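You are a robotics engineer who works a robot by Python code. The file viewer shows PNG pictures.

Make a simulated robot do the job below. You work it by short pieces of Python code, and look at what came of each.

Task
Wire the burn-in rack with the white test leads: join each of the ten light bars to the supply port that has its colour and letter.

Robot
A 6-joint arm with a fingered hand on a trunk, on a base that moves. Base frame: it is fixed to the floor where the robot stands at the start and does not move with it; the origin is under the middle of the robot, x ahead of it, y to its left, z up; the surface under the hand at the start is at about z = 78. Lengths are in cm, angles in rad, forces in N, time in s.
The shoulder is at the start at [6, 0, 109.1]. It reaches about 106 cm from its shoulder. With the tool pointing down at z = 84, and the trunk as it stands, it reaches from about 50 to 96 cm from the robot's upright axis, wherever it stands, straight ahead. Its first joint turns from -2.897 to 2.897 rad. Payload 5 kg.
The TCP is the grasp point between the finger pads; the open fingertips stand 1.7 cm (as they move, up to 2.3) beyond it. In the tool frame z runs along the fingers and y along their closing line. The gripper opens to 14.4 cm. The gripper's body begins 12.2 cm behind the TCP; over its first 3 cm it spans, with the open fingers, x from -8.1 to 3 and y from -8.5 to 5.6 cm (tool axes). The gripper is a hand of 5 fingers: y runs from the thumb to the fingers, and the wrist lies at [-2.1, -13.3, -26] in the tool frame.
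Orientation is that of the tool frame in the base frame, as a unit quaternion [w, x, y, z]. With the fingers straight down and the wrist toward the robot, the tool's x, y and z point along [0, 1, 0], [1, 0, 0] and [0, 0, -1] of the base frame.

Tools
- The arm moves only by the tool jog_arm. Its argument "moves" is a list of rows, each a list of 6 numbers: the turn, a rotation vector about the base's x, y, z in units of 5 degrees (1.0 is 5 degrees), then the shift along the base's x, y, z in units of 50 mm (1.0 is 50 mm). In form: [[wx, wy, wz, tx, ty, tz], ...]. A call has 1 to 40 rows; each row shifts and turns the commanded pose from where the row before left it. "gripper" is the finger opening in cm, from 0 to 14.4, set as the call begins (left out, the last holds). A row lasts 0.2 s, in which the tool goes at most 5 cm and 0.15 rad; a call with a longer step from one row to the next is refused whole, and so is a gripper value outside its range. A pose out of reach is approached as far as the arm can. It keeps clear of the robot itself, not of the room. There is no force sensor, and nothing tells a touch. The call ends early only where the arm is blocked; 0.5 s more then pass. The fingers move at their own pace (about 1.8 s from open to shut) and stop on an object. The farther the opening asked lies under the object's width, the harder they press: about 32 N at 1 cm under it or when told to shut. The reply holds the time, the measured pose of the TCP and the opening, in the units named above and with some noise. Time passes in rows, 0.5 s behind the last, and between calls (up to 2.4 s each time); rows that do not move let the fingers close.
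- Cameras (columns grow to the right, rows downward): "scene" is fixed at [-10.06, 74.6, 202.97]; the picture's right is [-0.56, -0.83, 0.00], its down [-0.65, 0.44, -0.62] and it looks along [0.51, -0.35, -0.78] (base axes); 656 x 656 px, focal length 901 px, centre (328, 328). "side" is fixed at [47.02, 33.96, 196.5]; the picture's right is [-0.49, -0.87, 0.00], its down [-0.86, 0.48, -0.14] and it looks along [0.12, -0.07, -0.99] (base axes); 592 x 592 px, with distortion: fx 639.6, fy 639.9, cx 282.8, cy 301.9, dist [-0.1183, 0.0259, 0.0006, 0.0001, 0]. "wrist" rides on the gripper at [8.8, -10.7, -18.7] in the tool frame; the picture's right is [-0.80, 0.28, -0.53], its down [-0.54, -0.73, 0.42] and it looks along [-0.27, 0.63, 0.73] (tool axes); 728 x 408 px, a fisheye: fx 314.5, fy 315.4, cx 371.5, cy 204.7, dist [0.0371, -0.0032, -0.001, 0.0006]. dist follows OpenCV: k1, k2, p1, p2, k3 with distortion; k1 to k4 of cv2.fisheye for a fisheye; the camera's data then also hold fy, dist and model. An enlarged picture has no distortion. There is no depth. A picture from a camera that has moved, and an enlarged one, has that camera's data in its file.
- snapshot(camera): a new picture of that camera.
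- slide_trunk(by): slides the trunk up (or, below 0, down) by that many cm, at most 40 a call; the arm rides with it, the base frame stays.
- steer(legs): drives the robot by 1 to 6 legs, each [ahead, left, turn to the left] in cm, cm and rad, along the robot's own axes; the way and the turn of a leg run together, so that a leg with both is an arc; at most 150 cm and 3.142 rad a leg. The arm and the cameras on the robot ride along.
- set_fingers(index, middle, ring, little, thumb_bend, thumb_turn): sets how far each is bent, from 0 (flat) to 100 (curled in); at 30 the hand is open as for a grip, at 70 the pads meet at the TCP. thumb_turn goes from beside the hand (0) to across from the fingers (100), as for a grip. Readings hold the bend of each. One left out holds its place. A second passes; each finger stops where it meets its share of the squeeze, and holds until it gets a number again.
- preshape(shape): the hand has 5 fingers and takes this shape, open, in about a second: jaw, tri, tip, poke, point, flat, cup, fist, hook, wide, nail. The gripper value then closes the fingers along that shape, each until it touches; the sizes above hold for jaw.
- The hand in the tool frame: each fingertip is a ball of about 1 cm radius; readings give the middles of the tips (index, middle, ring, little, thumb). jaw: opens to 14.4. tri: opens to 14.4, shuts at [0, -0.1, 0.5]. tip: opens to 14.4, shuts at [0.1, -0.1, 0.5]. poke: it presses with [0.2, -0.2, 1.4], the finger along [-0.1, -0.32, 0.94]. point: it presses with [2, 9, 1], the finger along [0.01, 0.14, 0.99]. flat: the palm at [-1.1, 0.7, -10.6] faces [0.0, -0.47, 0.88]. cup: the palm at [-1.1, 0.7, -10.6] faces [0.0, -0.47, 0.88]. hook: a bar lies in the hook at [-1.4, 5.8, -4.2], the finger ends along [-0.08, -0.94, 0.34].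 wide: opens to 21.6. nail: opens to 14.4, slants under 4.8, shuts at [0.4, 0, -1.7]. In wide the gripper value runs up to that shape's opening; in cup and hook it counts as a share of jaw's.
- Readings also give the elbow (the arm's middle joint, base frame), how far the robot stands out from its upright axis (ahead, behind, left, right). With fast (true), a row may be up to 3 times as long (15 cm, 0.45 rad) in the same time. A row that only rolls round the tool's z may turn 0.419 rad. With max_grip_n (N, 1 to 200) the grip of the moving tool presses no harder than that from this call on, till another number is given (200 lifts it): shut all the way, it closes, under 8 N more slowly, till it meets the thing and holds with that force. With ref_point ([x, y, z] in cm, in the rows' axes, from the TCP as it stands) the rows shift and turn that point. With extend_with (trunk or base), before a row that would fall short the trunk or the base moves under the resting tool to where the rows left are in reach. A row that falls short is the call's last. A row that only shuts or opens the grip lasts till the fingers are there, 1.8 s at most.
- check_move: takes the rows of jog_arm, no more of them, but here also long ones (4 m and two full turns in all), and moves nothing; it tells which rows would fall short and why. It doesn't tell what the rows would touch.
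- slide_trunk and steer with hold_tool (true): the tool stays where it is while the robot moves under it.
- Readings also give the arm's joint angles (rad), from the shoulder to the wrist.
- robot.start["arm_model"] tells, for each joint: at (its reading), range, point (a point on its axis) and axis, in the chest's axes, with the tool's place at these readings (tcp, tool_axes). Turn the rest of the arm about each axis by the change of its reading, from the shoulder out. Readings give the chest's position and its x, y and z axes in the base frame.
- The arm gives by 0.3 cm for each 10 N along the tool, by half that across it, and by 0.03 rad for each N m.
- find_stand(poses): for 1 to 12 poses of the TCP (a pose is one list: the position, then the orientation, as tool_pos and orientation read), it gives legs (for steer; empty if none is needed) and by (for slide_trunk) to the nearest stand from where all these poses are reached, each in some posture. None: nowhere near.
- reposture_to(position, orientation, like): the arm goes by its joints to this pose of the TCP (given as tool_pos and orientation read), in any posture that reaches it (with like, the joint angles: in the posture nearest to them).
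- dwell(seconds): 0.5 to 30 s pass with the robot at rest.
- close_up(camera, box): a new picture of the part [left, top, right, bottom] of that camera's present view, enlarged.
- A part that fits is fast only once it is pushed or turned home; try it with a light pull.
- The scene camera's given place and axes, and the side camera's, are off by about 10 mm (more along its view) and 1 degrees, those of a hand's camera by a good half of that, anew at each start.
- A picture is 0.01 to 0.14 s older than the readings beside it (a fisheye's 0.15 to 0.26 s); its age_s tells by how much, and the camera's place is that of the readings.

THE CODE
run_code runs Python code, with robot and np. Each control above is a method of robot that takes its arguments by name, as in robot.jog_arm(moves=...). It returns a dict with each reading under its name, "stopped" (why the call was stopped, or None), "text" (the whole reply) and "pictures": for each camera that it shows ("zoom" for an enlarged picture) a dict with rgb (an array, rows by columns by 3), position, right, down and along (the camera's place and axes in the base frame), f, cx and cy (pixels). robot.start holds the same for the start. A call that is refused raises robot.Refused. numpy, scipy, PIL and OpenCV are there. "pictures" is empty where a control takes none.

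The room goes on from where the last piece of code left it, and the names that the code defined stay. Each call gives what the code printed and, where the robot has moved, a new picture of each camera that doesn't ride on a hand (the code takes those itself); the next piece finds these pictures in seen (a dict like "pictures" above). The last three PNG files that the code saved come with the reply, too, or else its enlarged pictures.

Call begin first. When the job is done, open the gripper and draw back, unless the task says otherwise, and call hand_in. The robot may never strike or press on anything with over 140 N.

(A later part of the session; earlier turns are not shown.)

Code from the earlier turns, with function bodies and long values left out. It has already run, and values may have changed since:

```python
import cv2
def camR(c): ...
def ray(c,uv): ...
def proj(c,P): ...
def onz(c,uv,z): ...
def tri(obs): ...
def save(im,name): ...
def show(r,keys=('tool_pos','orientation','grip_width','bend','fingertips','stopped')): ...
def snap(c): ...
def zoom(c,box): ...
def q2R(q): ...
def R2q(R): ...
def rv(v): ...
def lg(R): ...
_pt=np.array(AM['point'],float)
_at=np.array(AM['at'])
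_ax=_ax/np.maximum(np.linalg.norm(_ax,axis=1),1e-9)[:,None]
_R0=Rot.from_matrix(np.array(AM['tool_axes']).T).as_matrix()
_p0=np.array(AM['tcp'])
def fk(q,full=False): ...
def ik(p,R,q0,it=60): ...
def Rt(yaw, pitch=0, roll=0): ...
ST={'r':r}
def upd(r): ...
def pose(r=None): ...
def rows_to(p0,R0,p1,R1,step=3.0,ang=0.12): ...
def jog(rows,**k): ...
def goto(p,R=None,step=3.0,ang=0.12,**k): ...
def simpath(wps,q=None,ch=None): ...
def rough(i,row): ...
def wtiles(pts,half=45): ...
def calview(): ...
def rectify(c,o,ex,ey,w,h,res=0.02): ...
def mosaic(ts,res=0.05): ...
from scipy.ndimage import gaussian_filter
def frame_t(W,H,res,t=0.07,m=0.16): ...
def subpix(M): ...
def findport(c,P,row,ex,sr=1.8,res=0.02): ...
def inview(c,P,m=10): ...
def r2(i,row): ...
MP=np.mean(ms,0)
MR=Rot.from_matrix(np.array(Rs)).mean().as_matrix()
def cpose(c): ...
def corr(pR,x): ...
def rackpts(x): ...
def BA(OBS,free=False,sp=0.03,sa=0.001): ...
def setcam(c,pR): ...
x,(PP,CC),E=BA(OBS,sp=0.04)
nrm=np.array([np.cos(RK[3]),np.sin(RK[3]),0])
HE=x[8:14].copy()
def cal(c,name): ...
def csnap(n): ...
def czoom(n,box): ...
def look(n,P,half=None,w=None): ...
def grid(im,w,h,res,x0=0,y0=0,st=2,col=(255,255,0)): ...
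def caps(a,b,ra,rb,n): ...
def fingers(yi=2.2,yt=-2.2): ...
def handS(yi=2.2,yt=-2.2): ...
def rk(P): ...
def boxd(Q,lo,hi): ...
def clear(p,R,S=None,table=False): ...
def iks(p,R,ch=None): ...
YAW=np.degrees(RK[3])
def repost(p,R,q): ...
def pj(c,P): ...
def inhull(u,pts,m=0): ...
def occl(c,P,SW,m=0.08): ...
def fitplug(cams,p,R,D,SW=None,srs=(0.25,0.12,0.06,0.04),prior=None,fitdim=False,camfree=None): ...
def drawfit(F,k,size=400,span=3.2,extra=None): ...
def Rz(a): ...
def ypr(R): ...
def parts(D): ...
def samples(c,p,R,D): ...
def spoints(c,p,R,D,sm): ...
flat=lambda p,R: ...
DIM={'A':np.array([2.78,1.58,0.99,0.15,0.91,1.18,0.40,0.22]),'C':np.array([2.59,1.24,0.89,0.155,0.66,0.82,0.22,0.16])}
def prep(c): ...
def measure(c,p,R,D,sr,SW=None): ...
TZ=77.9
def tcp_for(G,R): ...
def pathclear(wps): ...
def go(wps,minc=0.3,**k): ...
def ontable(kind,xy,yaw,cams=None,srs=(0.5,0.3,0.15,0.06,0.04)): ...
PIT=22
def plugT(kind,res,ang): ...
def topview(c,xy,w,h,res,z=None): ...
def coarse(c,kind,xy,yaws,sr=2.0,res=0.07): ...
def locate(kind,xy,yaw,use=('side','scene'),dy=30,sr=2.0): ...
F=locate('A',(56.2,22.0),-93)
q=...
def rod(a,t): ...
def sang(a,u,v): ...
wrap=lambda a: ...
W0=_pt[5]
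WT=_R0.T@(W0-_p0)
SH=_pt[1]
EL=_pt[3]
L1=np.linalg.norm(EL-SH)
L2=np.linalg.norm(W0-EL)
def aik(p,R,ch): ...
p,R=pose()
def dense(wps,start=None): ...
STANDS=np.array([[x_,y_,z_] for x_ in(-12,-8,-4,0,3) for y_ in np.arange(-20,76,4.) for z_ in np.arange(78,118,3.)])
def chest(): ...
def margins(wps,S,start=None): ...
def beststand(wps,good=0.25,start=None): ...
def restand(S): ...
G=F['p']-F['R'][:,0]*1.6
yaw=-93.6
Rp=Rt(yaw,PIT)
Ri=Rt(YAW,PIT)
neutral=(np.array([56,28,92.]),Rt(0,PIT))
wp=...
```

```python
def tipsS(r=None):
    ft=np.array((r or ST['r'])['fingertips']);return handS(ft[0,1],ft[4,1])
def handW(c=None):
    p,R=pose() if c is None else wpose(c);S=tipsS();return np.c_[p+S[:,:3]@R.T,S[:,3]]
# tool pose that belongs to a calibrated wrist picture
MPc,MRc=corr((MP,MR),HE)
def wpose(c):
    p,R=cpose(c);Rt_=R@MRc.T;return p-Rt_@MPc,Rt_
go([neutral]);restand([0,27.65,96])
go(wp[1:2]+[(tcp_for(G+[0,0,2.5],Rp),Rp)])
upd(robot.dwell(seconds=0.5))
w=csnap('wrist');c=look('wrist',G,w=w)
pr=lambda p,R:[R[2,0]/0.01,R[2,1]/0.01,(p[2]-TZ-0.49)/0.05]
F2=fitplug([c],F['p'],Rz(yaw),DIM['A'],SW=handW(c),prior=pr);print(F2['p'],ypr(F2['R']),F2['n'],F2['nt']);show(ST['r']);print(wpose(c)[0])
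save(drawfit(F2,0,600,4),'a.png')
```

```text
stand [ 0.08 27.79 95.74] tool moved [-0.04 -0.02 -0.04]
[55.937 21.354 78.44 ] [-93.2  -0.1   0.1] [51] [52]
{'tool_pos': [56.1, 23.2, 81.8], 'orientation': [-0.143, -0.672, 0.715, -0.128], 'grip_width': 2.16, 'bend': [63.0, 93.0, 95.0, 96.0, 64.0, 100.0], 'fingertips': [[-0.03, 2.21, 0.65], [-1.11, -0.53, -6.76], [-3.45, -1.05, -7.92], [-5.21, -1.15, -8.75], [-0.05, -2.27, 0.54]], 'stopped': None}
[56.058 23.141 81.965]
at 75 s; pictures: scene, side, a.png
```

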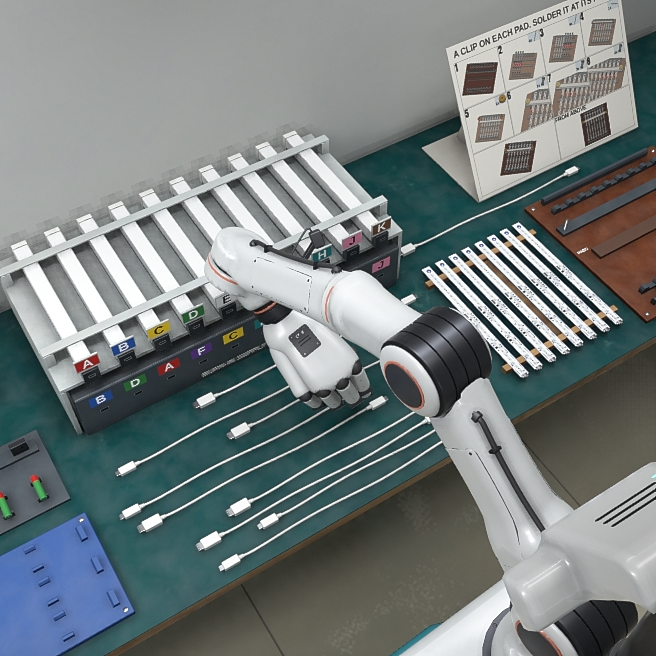

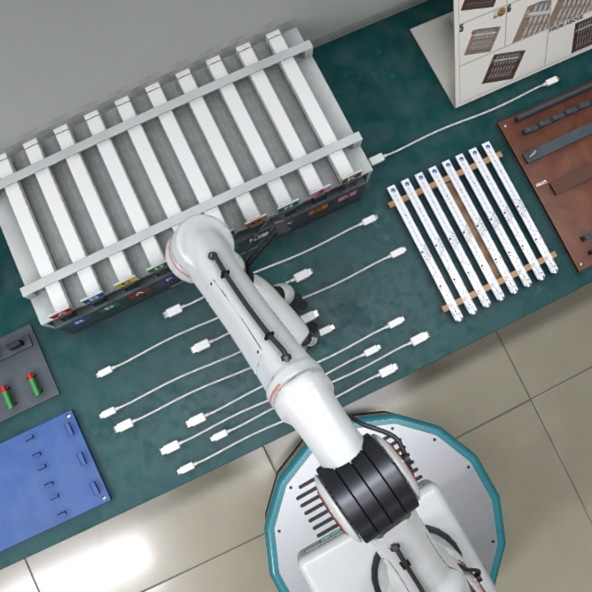

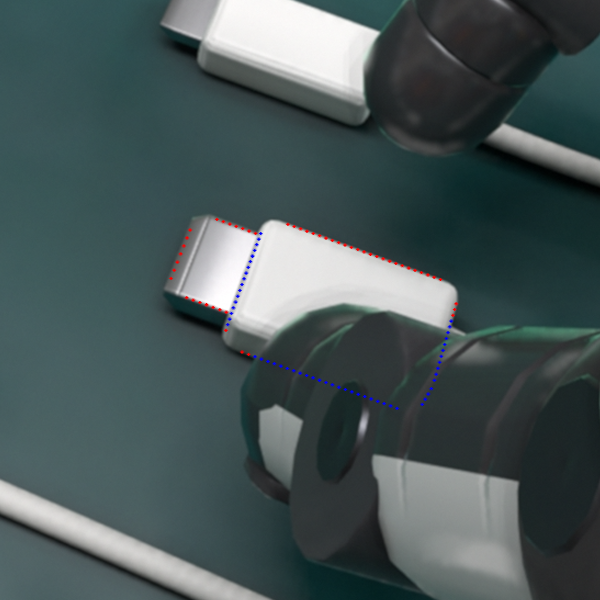

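```python
def rel(d,w=(0,0,0),step=1.0,ang=0.1,**k):
    d=np.array(d,float);w=np.array(w,float);n=int(max(1,np.ceil(max(np.linalg.norm(d)/step,np.linalg.norm(w)/ang))))
    return jog([list(map(float,np.r_[w/n/np.radians(5),d/n/5]))]*n,**k)
def grip(g,**k): return jog([[0.]*6],gripper=g,**k)
r=grip(1.85);show(r,('grip_width','fingertips'))
ft=np.array(r['fingertips']);mid=(ft[0]+ft[4])/2
pt,Rt_=wpose(c);G=F2['p']-F2['R'][:,0]*1.6;G[2]=F2['p'][2]+0.5
d=G-(pt+Rt_@mid);print(d)
rel(d*[1,1,0]);rel(d*[0,0,1],step=0.6);show(ST['r'],('tool_pos','fingertips'))
w=csnap('wrist');c1=look('wrist',G,w=w)
r=grip(0);r=jog([[0.]*6]*2);show(r,('tool_pos','grip_width','fingertips'))
w=csnap('wrist');c2=look('wrist',G,w=w)
r=rel([0,0,4],step=0.8);show(r,('tool_pos','grip_width','fingertips'))
w=csnap('wrist');c3=look('wrist',G+[0,0,4],w=w)
save(np.hstack([cv2.resize(k['rgb'],(480,480)) for k in(c1,c2,c3)]),'a.png')
```

```text
{'grip_width': 1.99, 'fingertips': [[0.14, 1.3, 0.33], [-1.19, -0.49, -6.92], [-3.49, -1.03, -8.13], [-5.06, -1.19, -9.08], [0.13, -1.33, 0.24]]}
[-0.031  0.044 -2.813]
{'tool_pos': [56.03, 23.25, 79.74], 'fingertips': [[0.1, 1.85, 0.6], [-1.23, -0.59, -6.68], [-3.47, -1.0, -7.92], [-5.23, -1.2, -8.75], [0.02, -1.89, 0.4]]}
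{'tool_pos': [56.13, 23.31, 79.69], 'grip_width': 1.13, 'fingertips': [[0.16, 1.31, 0.52], [-1.25, -0.45, -7.79], [-3.5, -0.92, -8.81], [-5.21, -0.87, -9.57], [0.21, -1.6, 0.2]]}
{'tool_pos': [56.02, 23.3, 83.07], 'grip_width': 0.0, 'fingertips': [[0.14, 0.6, 0.57], [-1.35, -0.45, -6.79], [-3.57, -1.03, -8.08], [-5.21, -1.13, -8.89], [-0.02, -0.99, 0.38]]}
at 81 s; pictures: scene, side, a.png
```

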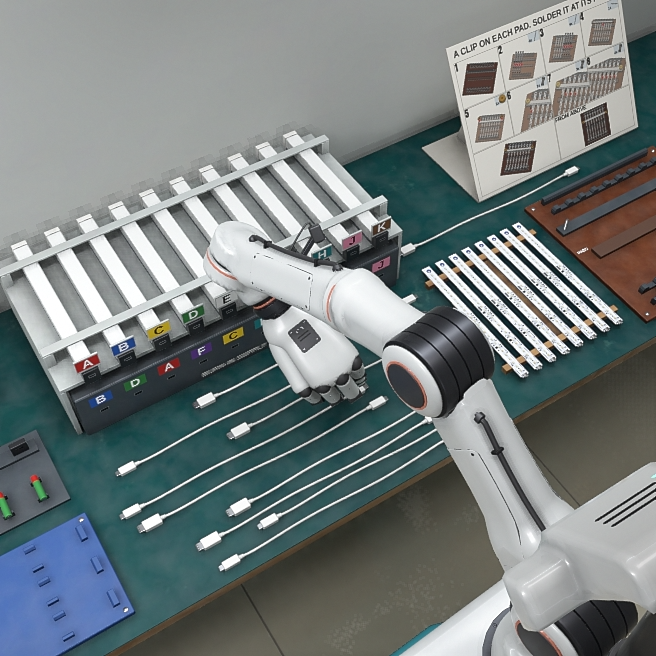

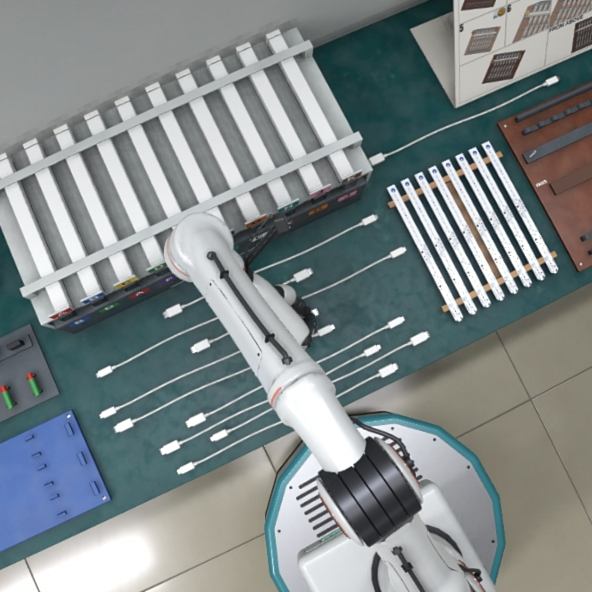

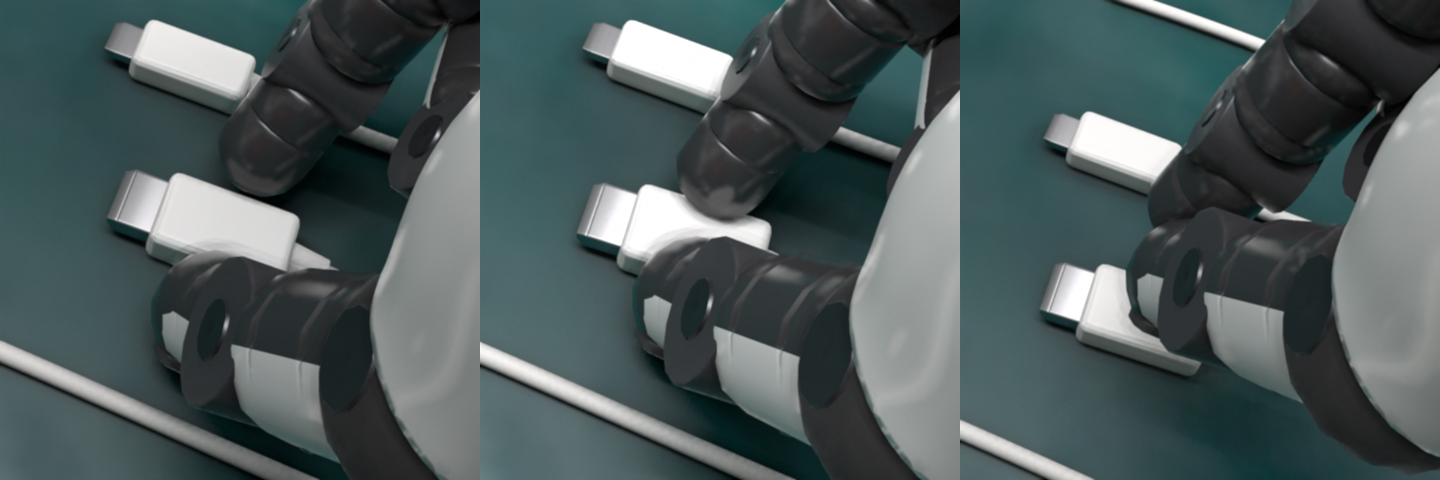

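```python
for k in(c,c1,c2,c3):
    pt,Rt_=wpose(k)
    Fk=fitplug([k],F2['p'],F2['R'],DIM['A'],SW=np.c_[pt+handS(1.8,-1.8)[:,:3]@Rt_.T,handS()[:,3]],prior=lambda p,R:[R[2,0]/0.01,R[2,1]/0.01,(p[2]-TZ-0.49)/0.3],srs=(0.4,0.25,0.12,0.06,0.04))
    print(pt,Fk['p'],ypr(Fk['R']),Fk['n'],Fk['nt'],Fk['sd'][:3])
r=grip(2.0);show(r,('grip_width','fingertips'))
r=upd(robot.dwell(seconds=1));show(r,('grip_width','fingertips'))
p,R=pose();w=csnap('wrist');k=look('wrist',p,w=w);pt,Rt_=wpose(k);im=k['rgb'].copy()
for f in np.array(r['fingertips'])[[0,4]]:
    P=pt+Rt_@f;u=pj(k,P);cv2.circle(im,(int(u[0]),int(u[1])),int(k['f']/((P-k['position'])@k['along'])),(255,255,0),1)
save(im,'a.png')
```

```text
[56.058 23.141 81.965] [55.985 21.479 78.526] [-93.1  -0.    0.2] [37] [38] [0.062 0.016 0.134]
[56.132 23.276 79.75 ] [55.998 21.306 78.466] [-93.2  -0.    0.3] [44] [44] [0.036 0.012 0.074]
[56.204 23.302 79.716] [56.159 21.248 78.118] [-90.1   0.1  -0.1] [30] [37] [0.061 0.017 0.124]
[56.019 23.25  83.1  ] [56.038 21.456 78.203] [-78.   -0.   -0.1] [12] [21] [0.094 0.013 0.236]
{'grip_width': 1.79, 'fingertips': [[0.07, 1.93, 0.6], [-1.17, -0.63, -6.72], [-3.59, -0.98, -7.94], [-5.16, -1.21, -8.86], [0.03, -2.04, 0.37]]}
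{'grip_width': 1.79, 'fingertips': [[0.07, 1.93, 0.6], [-1.17, -0.63, -6.72], [-3.59, -0.98, -7.94], [-5.16, -1.21, -8.86], [0.03, -2.04, 0.37]]}
at 83 s; pictures: scene, side, a.png
```

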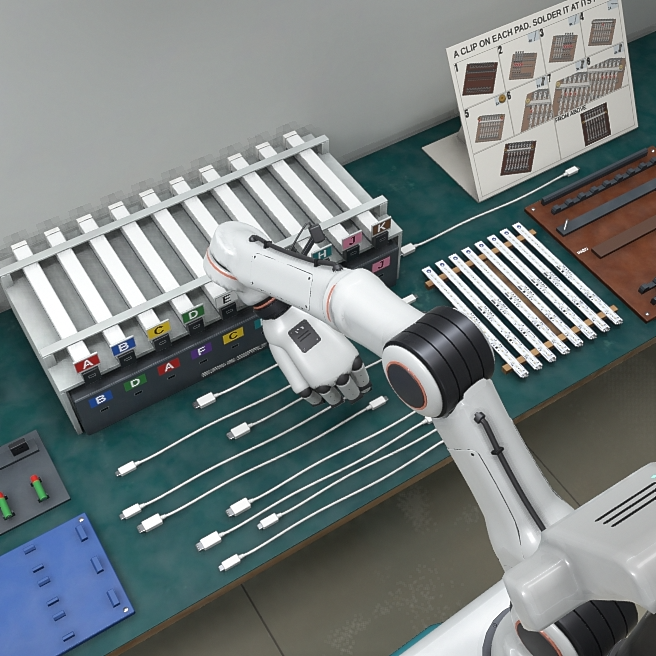

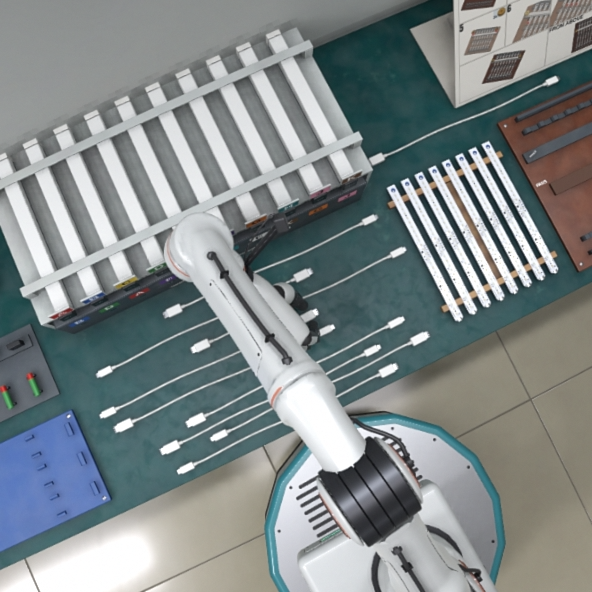

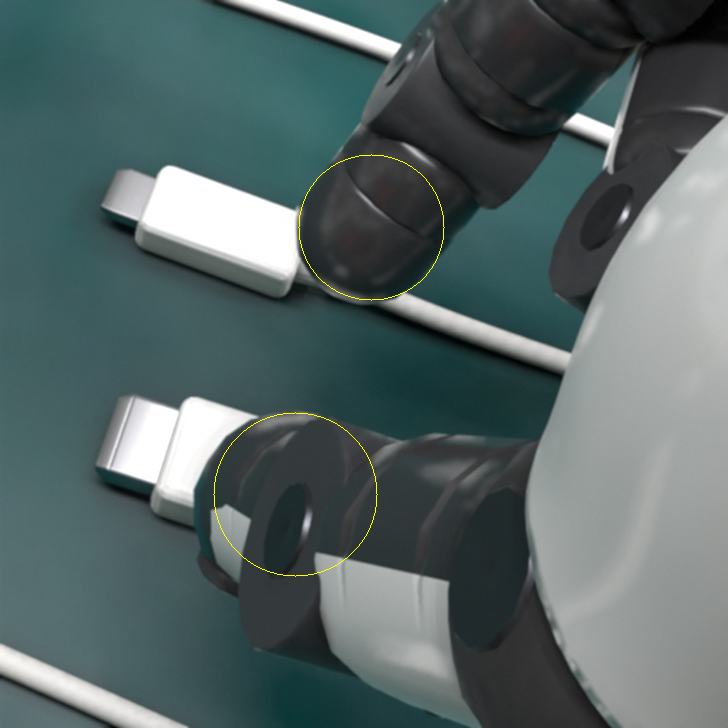

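```python
def rpos(): return np.array(ST['r']['tool_pos'])
u=F2['R'][:,0]*[1,1,0];Gp=np.array([55.97,21.35,0])-u*1.6
GT=np.array([0.05,0.05,0.5])
Gb=Gp-u*2.2;t0=tcp_for(Gb+[0,0,80.0],Rp)
goto(tcp_for(Gb+[0,0,81.5],Rp),Rp);goto(t0,Rp,step=0.6);print(t0,rpos())
z=t0[2]
for k in range(6):
    rel([0,0,-0.2]);z-=0.2;print(round(z,2),rpos(),ST['r']['fingertips'][0],ST['r']['fingertips'][4])
    if rpos()[2]-z>0.28: break
w=csnap('wrist');save(look('wrist',rpos(),w=w)['rgb'],'a.png')
```

```text
[56.245 25.374 80.445] [56.33 25.26 80.39]
80.24 [56.41 25.33 80.22] [0.07, 1.93, 0.6] [0.03, -2.04, 0.37]
80.04 [56.23 25.35 80.02] [0.07, 1.93, 0.6] [0.03, -2.04, 0.37]
79.84 [56.36 25.24 79.89] [0.07, 1.93, 0.6] [0.03, -2.04, 0.37]
79.64 [56.33 25.28 79.85] [0.07, 1.93, 0.6] [0.03, -2.04, 0.37]
79.44 [56.28 25.32 79.87] [0.07, 1.93, 0.6] [0.06, -2.01, 0.32]
at 87 s; pictures: scene, side, a.png
```

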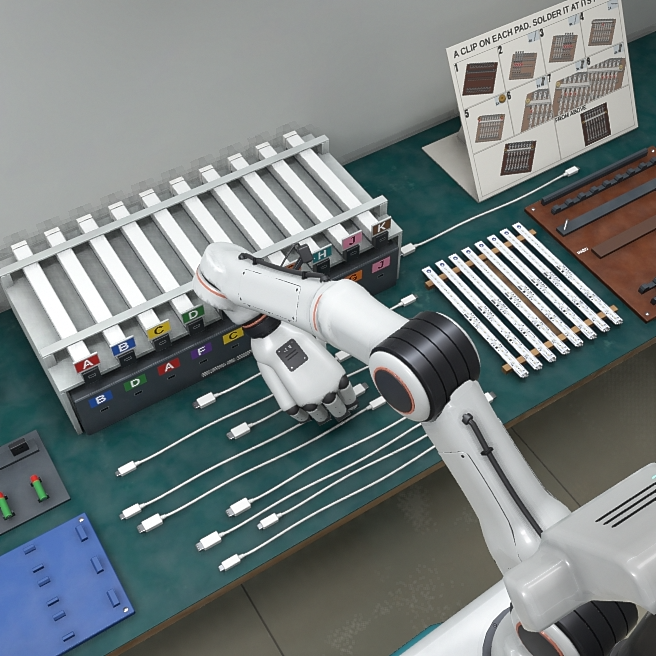

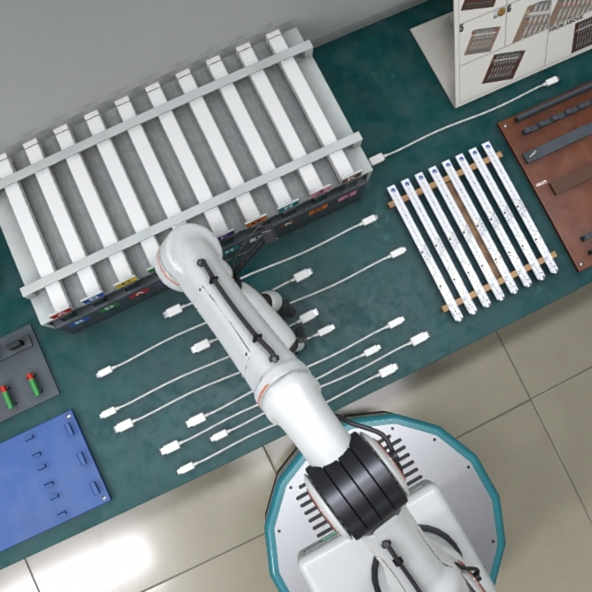

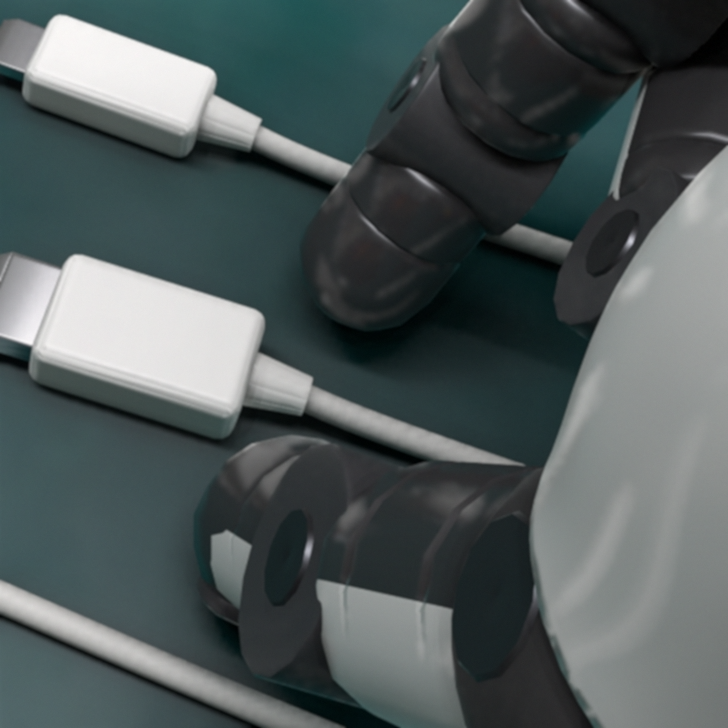

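```python
rel([0,0,5],step=1.5)
go([neutral,([55,26,98],Rt(60,10)),([56,25,102],Rt(125,10)),([56,28,102],Rt(135,48))]) if margins([neutral,([55,26,98],Rt(60,10)),([56,25,102],Rt(125,10)),([56,28,102],Rt(135,48))],chest())[0]>0 else print('no')
p,R=pose();C0=p+R@[0,0,-1.5];ims=[]
for sh,g in(('tip',1.6),('nail',2.6),('nail',1.5)):
    upd(robot.preshape(shape=sh));grip(g);r=upd(robot.dwell(seconds=0.5));show(r,('grip_width','bend','fingertips'))
    a=look('scene',C0);ims.append(grid(rectify(a,C0,R[:,1],R[:,2],14,9,0.018),14,9,0.018,0,-1.5,st=1))
print(R.T@(a['position']-p))
save(np.vstack(ims),'a.png')
```

```text
{'grip_width': 1.52, 'bend': [66.0, 93.0, 95.0, 96.0, 66.0, 100.0], 'fingertips': [[0.17, 1.7, 0.5], [-1.19, -0.47, -6.73], [-3.52, -0.99, -7.83], [-5.25, -1.21, -8.74], [-0.02, -1.94, 0.51]]}
{'grip_width': 2.49, 'bend': [72.0, 93.0, 95.0, 96.0, 48.0, 100.0], 'fingertips': [[0.35, 2.28, -1.55], [-1.29, -0.53, -6.73], [-3.44, -1.04, -7.9], [-5.24, -1.24, -8.75], [0.25, -2.43, -1.82]]}
{'grip_width': 1.54, 'bend': [73.0, 93.0, 95.0, 96.0, 51.0, 100.0], 'fingertips': [[0.4, 1.72, -1.63], [-1.2, -0.52, -6.74], [-3.44, -1.04, -7.9], [-5.24, -1.24, -8.75], [0.32, -1.89, -1.8]]}
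[127.542 -14.338  -7.838]
at 110 s; pictures: scene, side, a.png
```

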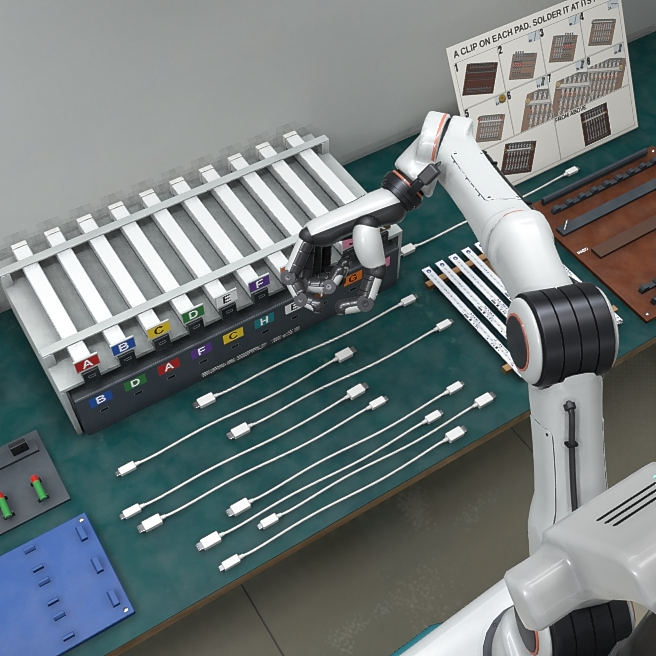

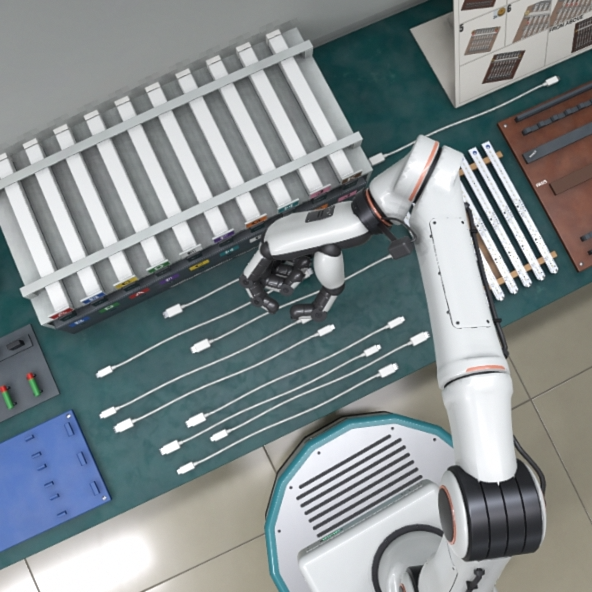

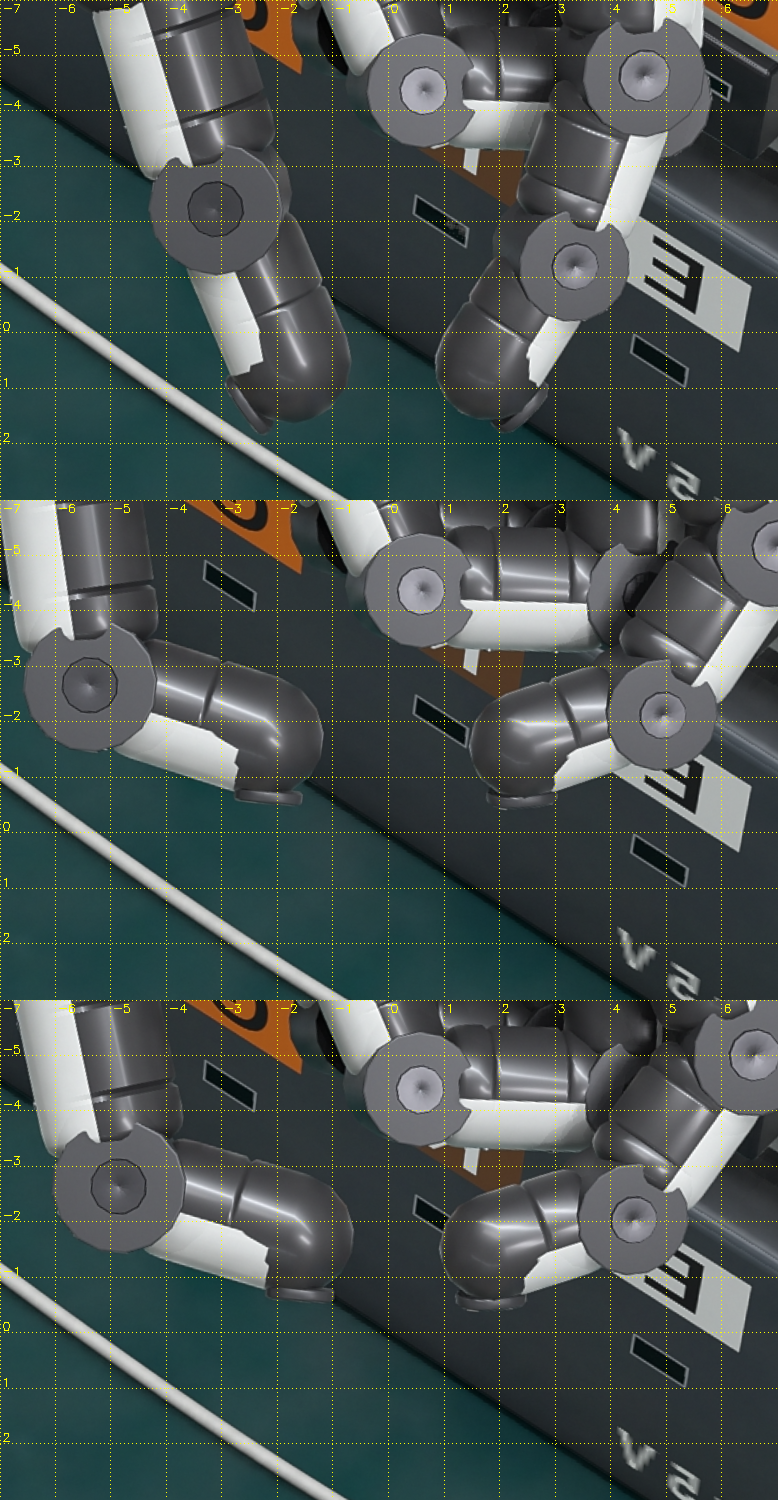

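```python
def fingers(yi=2.1,yt=-2.2):
    di=yi-1.8;dt=yt+1.9
    S=caps((.4,yi,-1.6),(.5,4.4+di,-2.05),1.0,1.05,6)+caps((.5,4.4+di,-2.05),(.6,6.6+di*.7,-5.1),1.05,1.15,6)+caps((.6,6.6+di*.7,-5.1),(0.7,4.5,-11),1.2,1.5,7)
    S+=caps((.3,yt,-1.8),(.3,-4.85+dt,-2.6),1.12,1.3,6)+caps((.3,-4.85+dt,-2.6),(0.5,-5.9+dt*.5,-7.2),1.3,1.5,7)+caps((0.8,-5.1,-9.5),(0.9,-4,-13),2.4,2.45,4)
    return S
def handS(yi=2.1,yt=-2.2):
    S=fingers(yi,yt)
    for x,z in((-1.6,-4.5),(-3.9,-5.3),(-6.2,-6.5)):
        S+=caps((x,4.4,z),(x+.3,0.5,z),1.1,1.1,4)+caps((x,4.4,z),(x,4.3,-11),1.2,1.4,4)+caps((x+.3,0.5,z),(x+.5,-1,z-2.2),1.1,1.0,2)
    for x in(0.5,-2.6,-5.8): S+=caps((x,3.5,-12),(x*.75-.5,-4,-16),2.3,2.8,4)
    S+=[np.array(s) for s in[(-2.1,-6.5,-17.5,3.3),(-2.1,-8.5,-19.5,3.8),(-2.1,-11,-23,5),(-2.1,-13.3,-26,6),(9.2,-11.4,-19.6,2.3),(6,-11,-20.5,1.5),(3,-10.5,-21,1.5)]]
    return np.array(S,float)
GT=np.array([0.35,0.0,-1.7]);PIT=20
print([(pt,clear(tcp_for(PP[5,0]-1.7*nrm+[0,0,.8],Rt(YAW,pt)),Rt(YAW,pt))) for pt in(5,10,15,20,25,30)])
grip(2.4)
go([([55,26,100],Rt(110,15)),([55,14,95],Rt(87,PIT))])
F=locate('A',(60.9,44.2),87)
yaw=ypr(F['R'])[0];Rp=Rt(yaw,PIT);u=F['R'][:,0]*[1,1,0];Ri=Rt(YAW,PIT)
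G=F['p']-u*1.6;G[2]=79.3
wp=[(tcp_for(G+[0,0,10],Rp),Rp),(tcp_for(G,Rp),Rp),(tcp_for(G+[0,0,6],Rp),Rp),(tcp_for(PP[0,0]-10*nrm+[0,0,2],Ri),Ri),(tcp_for(PP[0,0]-1.6*nrm,Ri),Ri)]
print(beststand(wp),clear(*wp[1]))
```

```text
[(5, (-0.47, 32)), (10, (0.21, 32)), (15, (0.6, 5)), (20, (0.62, 0)), (25, (0.61, 0)), (30, (0.61, 0))]
[(0.96, array([60.9 , 42.24]), np.int64(87)), (0.91, array([60.9 , 42.17]), np.int64(82))]
A front [60.999 43.556 78.323] [87.   0.3 -2.5] [73, 78] [94, 78]
(array([ 0.03, 27.61, 84.  ]), np.float64(0.29), np.float64(0.06), np.float64(0.62)) (4.17, 12)
at 113 s; pictures: scene, side, 205_zoom.png, 206_zoom.png
```

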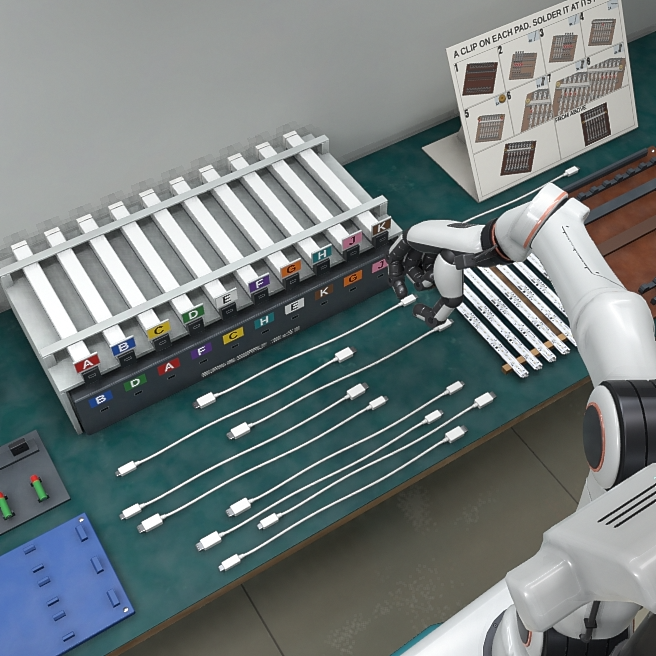

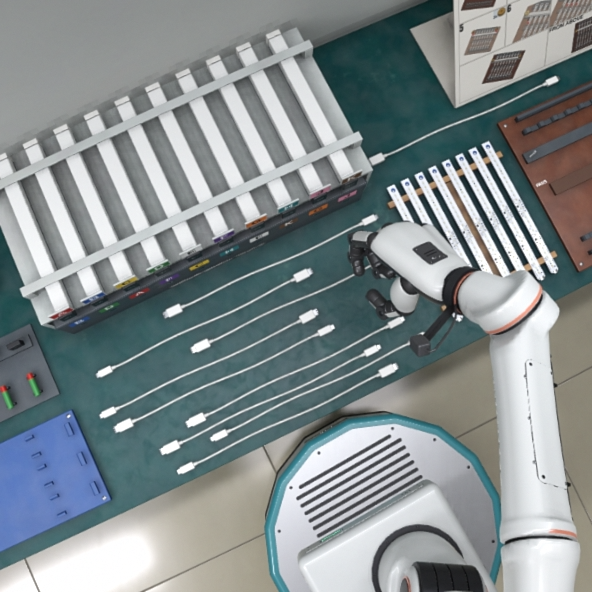

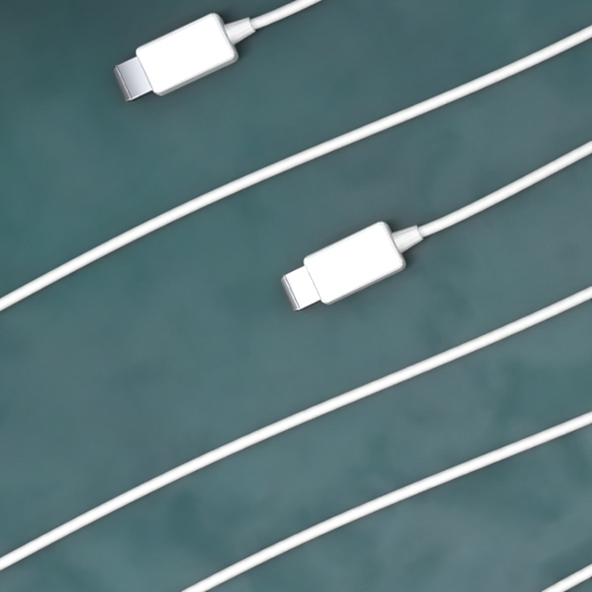

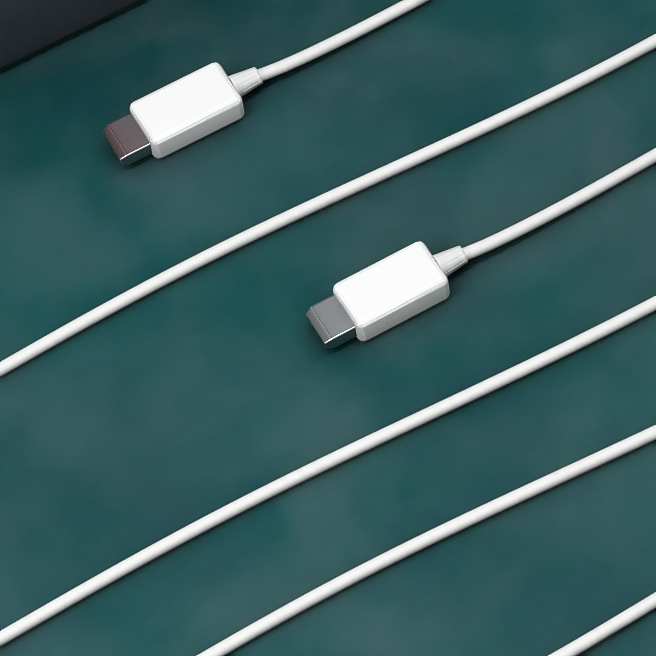

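```python
go([([57,34,92],Rt(80,PIT))]);restand([0,27.6,84])
go([(tcp_for(G+[0,0,8],Rp),Rp),(tcp_for(G+[0,0,1.6],Rp),Rp)],step=2)
upd(robot.dwell(seconds=0.5))
w=csnap('wrist');c=look('wrist',G,w=w)
pr=lambda p,R:[R[2,0]/0.01,R[2,1]/0.01,(p[2]-TZ-0.52)/0.05]
F2=fitplug([c],F['p'],Rz(yaw),DIM['A'],SW=handW(c),prior=pr);print(F2['p'],ypr(F2['R']),F2['n'],F2['nt']);show(ST['r'])
pt,Rt_=wpose(c);G2=F2['p']-F2['R'][:,0]*1.6;G2[2]=79.5
d=G2-(pt+Rt_@GT);print(d);rel(d,step=0.6);z=pt[2]+d[2];print(z,rpos())
for k in range(6):
    rel([0,0,-0.15]);z-=0.15;print(round(z,2),rpos(),ST['r']['fingertips'][0],ST['r']['fingertips'][4])
    if rpos()[2]-z>0.22: break
w=csnap('wrist');c1=look('wrist',G,w=w)
save(np.hstack([drawfit(F2,0,480,4),cv2.resize(c1['rgb'],(480,480))]),'a.png')
```

```text
stand [ 0.11 27.66 84.23] tool moved [-0.13 -0.07  0.  ]
[61.04  43.534 78.481] [86.8 -0.2 -0.3] [55] [55]
{'tool_pos': [60.99, 42.1, 79.16], 'orientation': [-0.122, 0.716, 0.676, 0.125], 'grip_width': 2.23, 'bend': [72.0, 93.0, 95.0, 96.0, 48.0, 100.0], 'fingertips': [[0.27, 2.33, -1.69], [-1.2, -0.52, -6.74], [-3.48, -1.02, -7.88], [-5.24, -1.24, -8.75], [0.38, -2.31, -1.82]], 'stopped': None}
[-0.095  0.093 -1.401]
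77.78396773218641 [60.93 42.21 77.77]
77.63 [61.04 42.24 77.61] [0.27, 2.33, -1.69] [0.38, -2.31, -1.82]
77.48 [61.02 42.35 77.48] [0.27, 2.33, -1.69] [0.38, -2.31, -1.82]
77.33 [61.05 42.3  77.44] [0.37, 2.18, -1.69] [0.38, -2.31, -1.82]
77.18 [60.9  42.23 77.53] [0.37, 2.18, -1.69] [0.38, -2.31, -1.82]
at 124 s; pictures: scene, side, a.png
```

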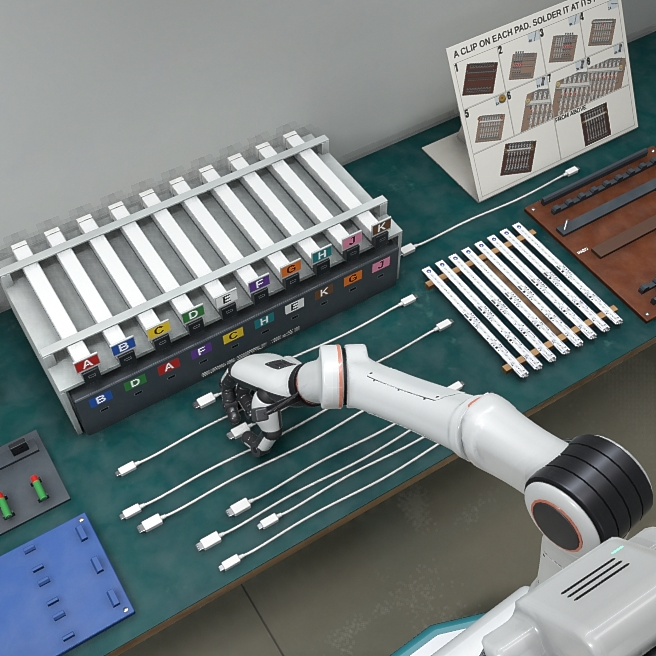

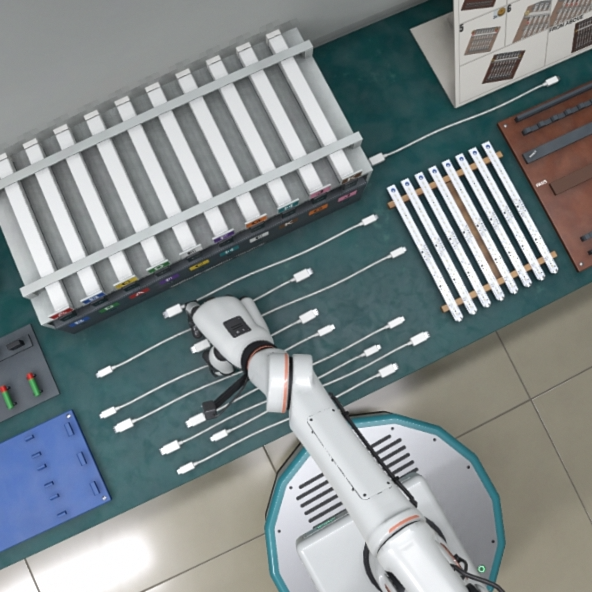

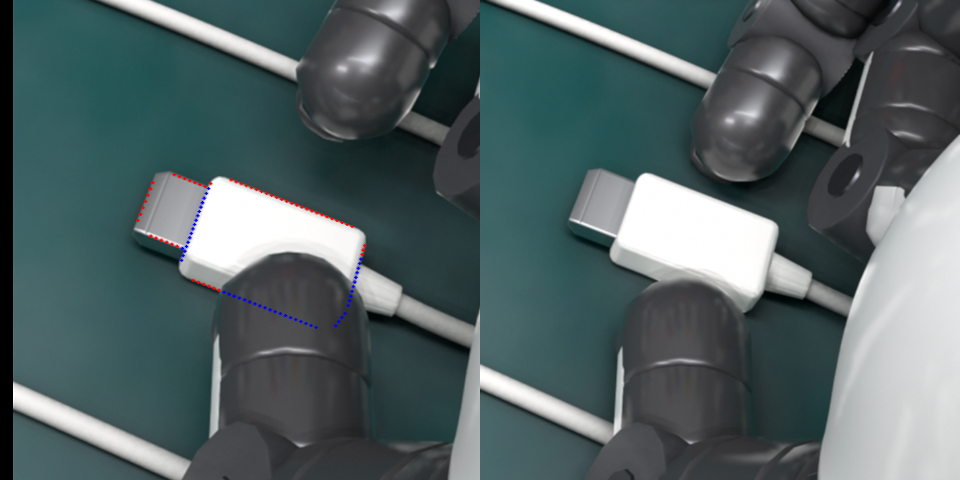

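```python
rel([0,0,0.24])
r=grip(0,max_grip_n=8);r=jog([[0.]*6]*3);show(r,('tool_pos','grip_width','fingertips'))
w=csnap('wrist');c1=look('wrist',G,w=w)
r=rel([0,0,3],step=0.8);show(r,('tool_pos','grip_width','fingertips'))
w=csnap('wrist');c2=look('wrist',G+[0,0,3],w=w)
s2=look('scene',G+[0,0,3]);u_=pj(s2,G+[0,0,2.5]).astype(int)
save(np.hstack([cv2.resize(k,(480,480)) for k in(c1['rgb'],c2['rgb'],s2['rgb'][u_[1]-160:u_[1]+160,u_[0]-160:u_[0]+160])]),'a.png')
```

```text
{'tool_pos': [61.01, 42.16, 77.5], 'grip_width': 1.13, 'fingertips': [[0.45, 1.5, -1.61], [-1.17, -0.65, -7.7], [-3.55, -0.86, -8.82], [-5.24, -0.93, -9.68], [0.31, -1.77, -1.86]]}
{'tool_pos': [60.98, 42.2, 80.46], 'grip_width': 1.12, 'fingertips': [[0.45, 1.5, -1.61], [-1.17, -0.65, -7.7], [-3.64, -0.82, -8.81], [-5.24, -0.93, -9.68], [0.31, -1.77, -1.86]]}
at 128 s; pictures: scene, side, a.png
```

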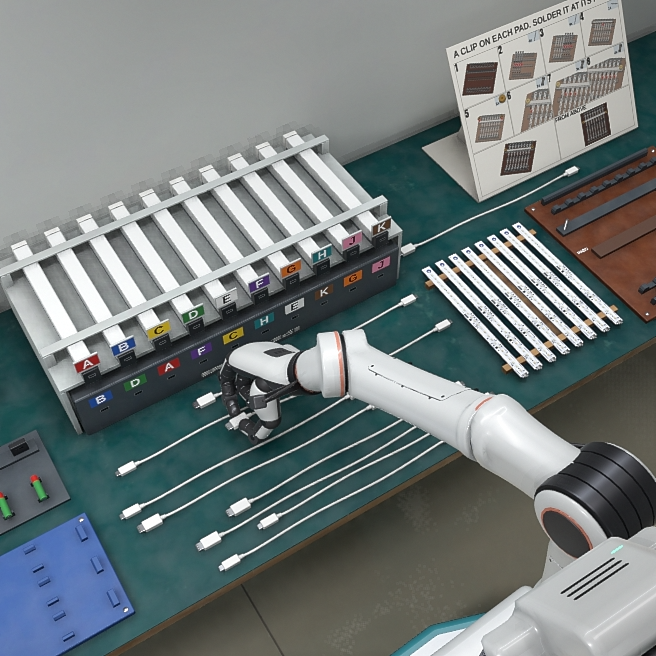

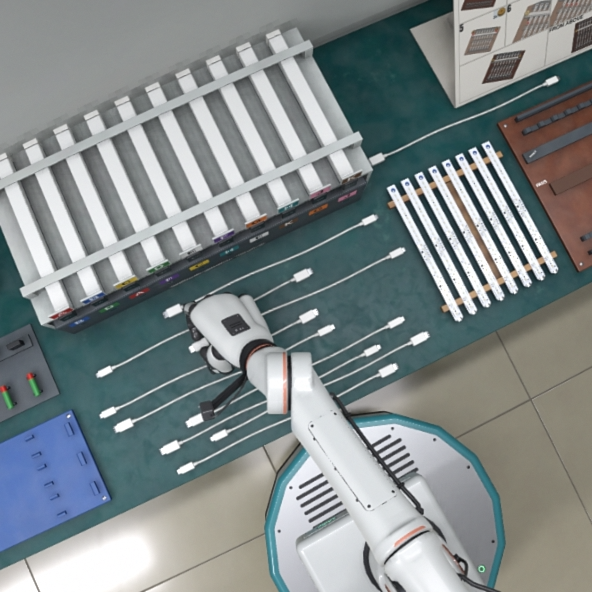

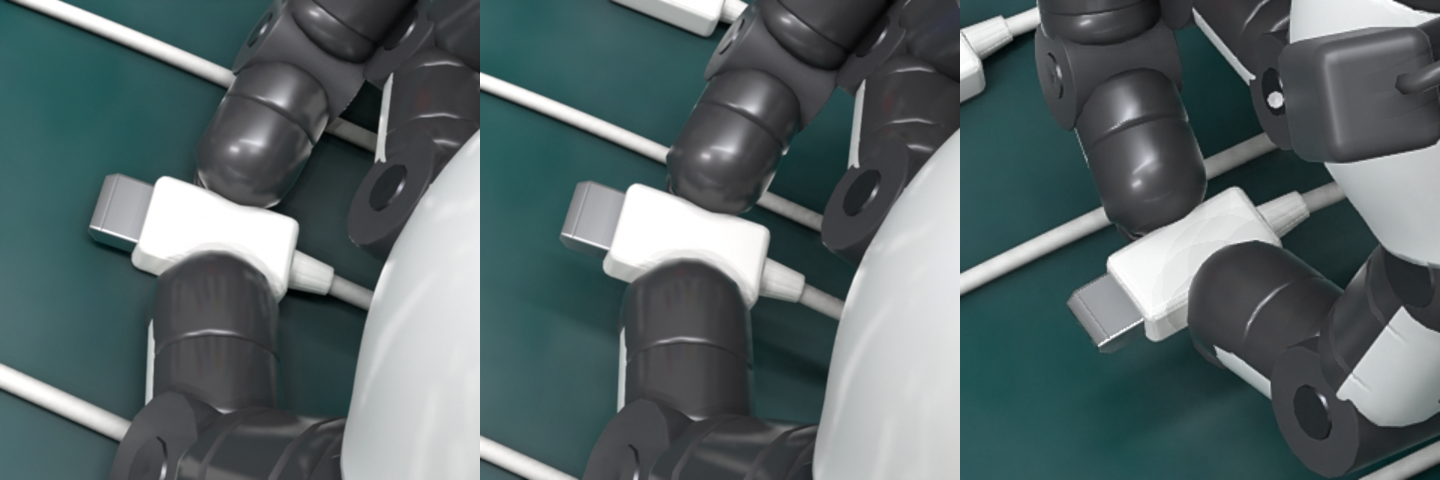

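```python
def nomhand(kind,pit=None,back=1.6):
    pit=PIT if pit is None else pit;R=Rt(0,pit);D=DIM[kind]
    return GT+R.T@np.array([back,0,-(79.22-TZ-0.05-D[2]/2)]),R.T
def handW(c=None,shr=0.1):
    p,R=pose() if c is None else wpose(c);S=tipsS();return np.c_[p+S[:,:3]@R.T,S[:,3]-shr]
def inhand(kind,use=('scene','side'),H=None,srs=(0.25,0.12,0.06,0.04),sig=(0.3,0.15),quiet=False):
    hp,hR=H or ST.get('H') or nomhand(kind)
    w=csnap('wrist');pt,Rt_=wpose(w);p=pt+Rt_@hp;R=Rt_@hR
    c=look('wrist',p-R[:,0]*0.8,w=w);pt,Rt_=wpose(c);SW=handW(c);cams=[c]
    for n in use:
        k=look(n,p-R[:,0]*0.8)
        if not occl(k,np.array([p+R[:,0]*0.3,p-R[:,0]*0.3+R[:,1]*.7,p-R[:,0]*0.3-R[:,1]*.7]),SW).all(): cams.append(k)
    g=pt+Rt_@GT;gl=R.T@(g-p)
    pr=lambda pp,RR:np.r_[(RR.T@(g-pp)-gl)/sig[0],lg(R.T@RR)/sig[1]]
    F=fitplug(cams,p,R,DIM[kind],SW=SW,prior=pr,camfree=[0]+[0.07]*(len(cams)-1),srs=srs)
    F['H']=(Rt_.T@(F['p']-pt),Rt_.T@F['R']);F['kind']=kind;F['tool']=(pt,Rt_)
    if not quiet: print('in hand',F['H'][0],'ypr vs nominal',ypr(Rt(0,PIT)@F['H'][1]),'pinch in plug',F['R'].T@(g-F['p']),F['n'],F['nt'],'sd',F['sd'][:3],np.degrees(F['sd'][3:]).round(1))
    return F
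def strip(F,size=360,span=3,extra=None): return np.hstack([drawfit(F,k,size,span,extra) for k in range(len(F['cams']))])
F=inhand('A',use=('scene',));im1=strip(F);ST['H']=F['H']
r=grip(0,max_grip_n=25);r=jog([[0.]*6]*3);show(r,('tool_pos','grip_width','fingertips'))
F=inhand('A',use=('scene',));ST['H']=F['H']
save(np.hstack([im1,strip(F)]),'a.png')
```

```text
in hand [ 1.651 -0.27  -0.594] ypr vs nominal [ 3.2  1.1 -2.1] pinch in plug [-1.602 -0.204  0.618] [46, 39] [50, 45] sd [0.031 0.011 0.058] [0.8 1.1 0.6]
{'tool_pos': [60.97, 42.21, 80.44], 'grip_width': 1.04, 'fingertips': [[0.42, 1.41, -1.51], [-1.23, -0.27, -8.32], [-3.52, -0.5, -9.23], [-5.22, -0.77, -9.9], [0.26, -1.77, -1.74]]}
in hand [ 1.676 -0.219 -0.593] ypr vs nominal [ 2.3  0.8 -2.7] pinch in plug [-1.624 -0.182  0.6  ] [40, 35] [44, 38] sd [0.033 0.011 0.061] [0.8 1.2 0.6]
at 129 s; pictures: scene, side, a.png
```

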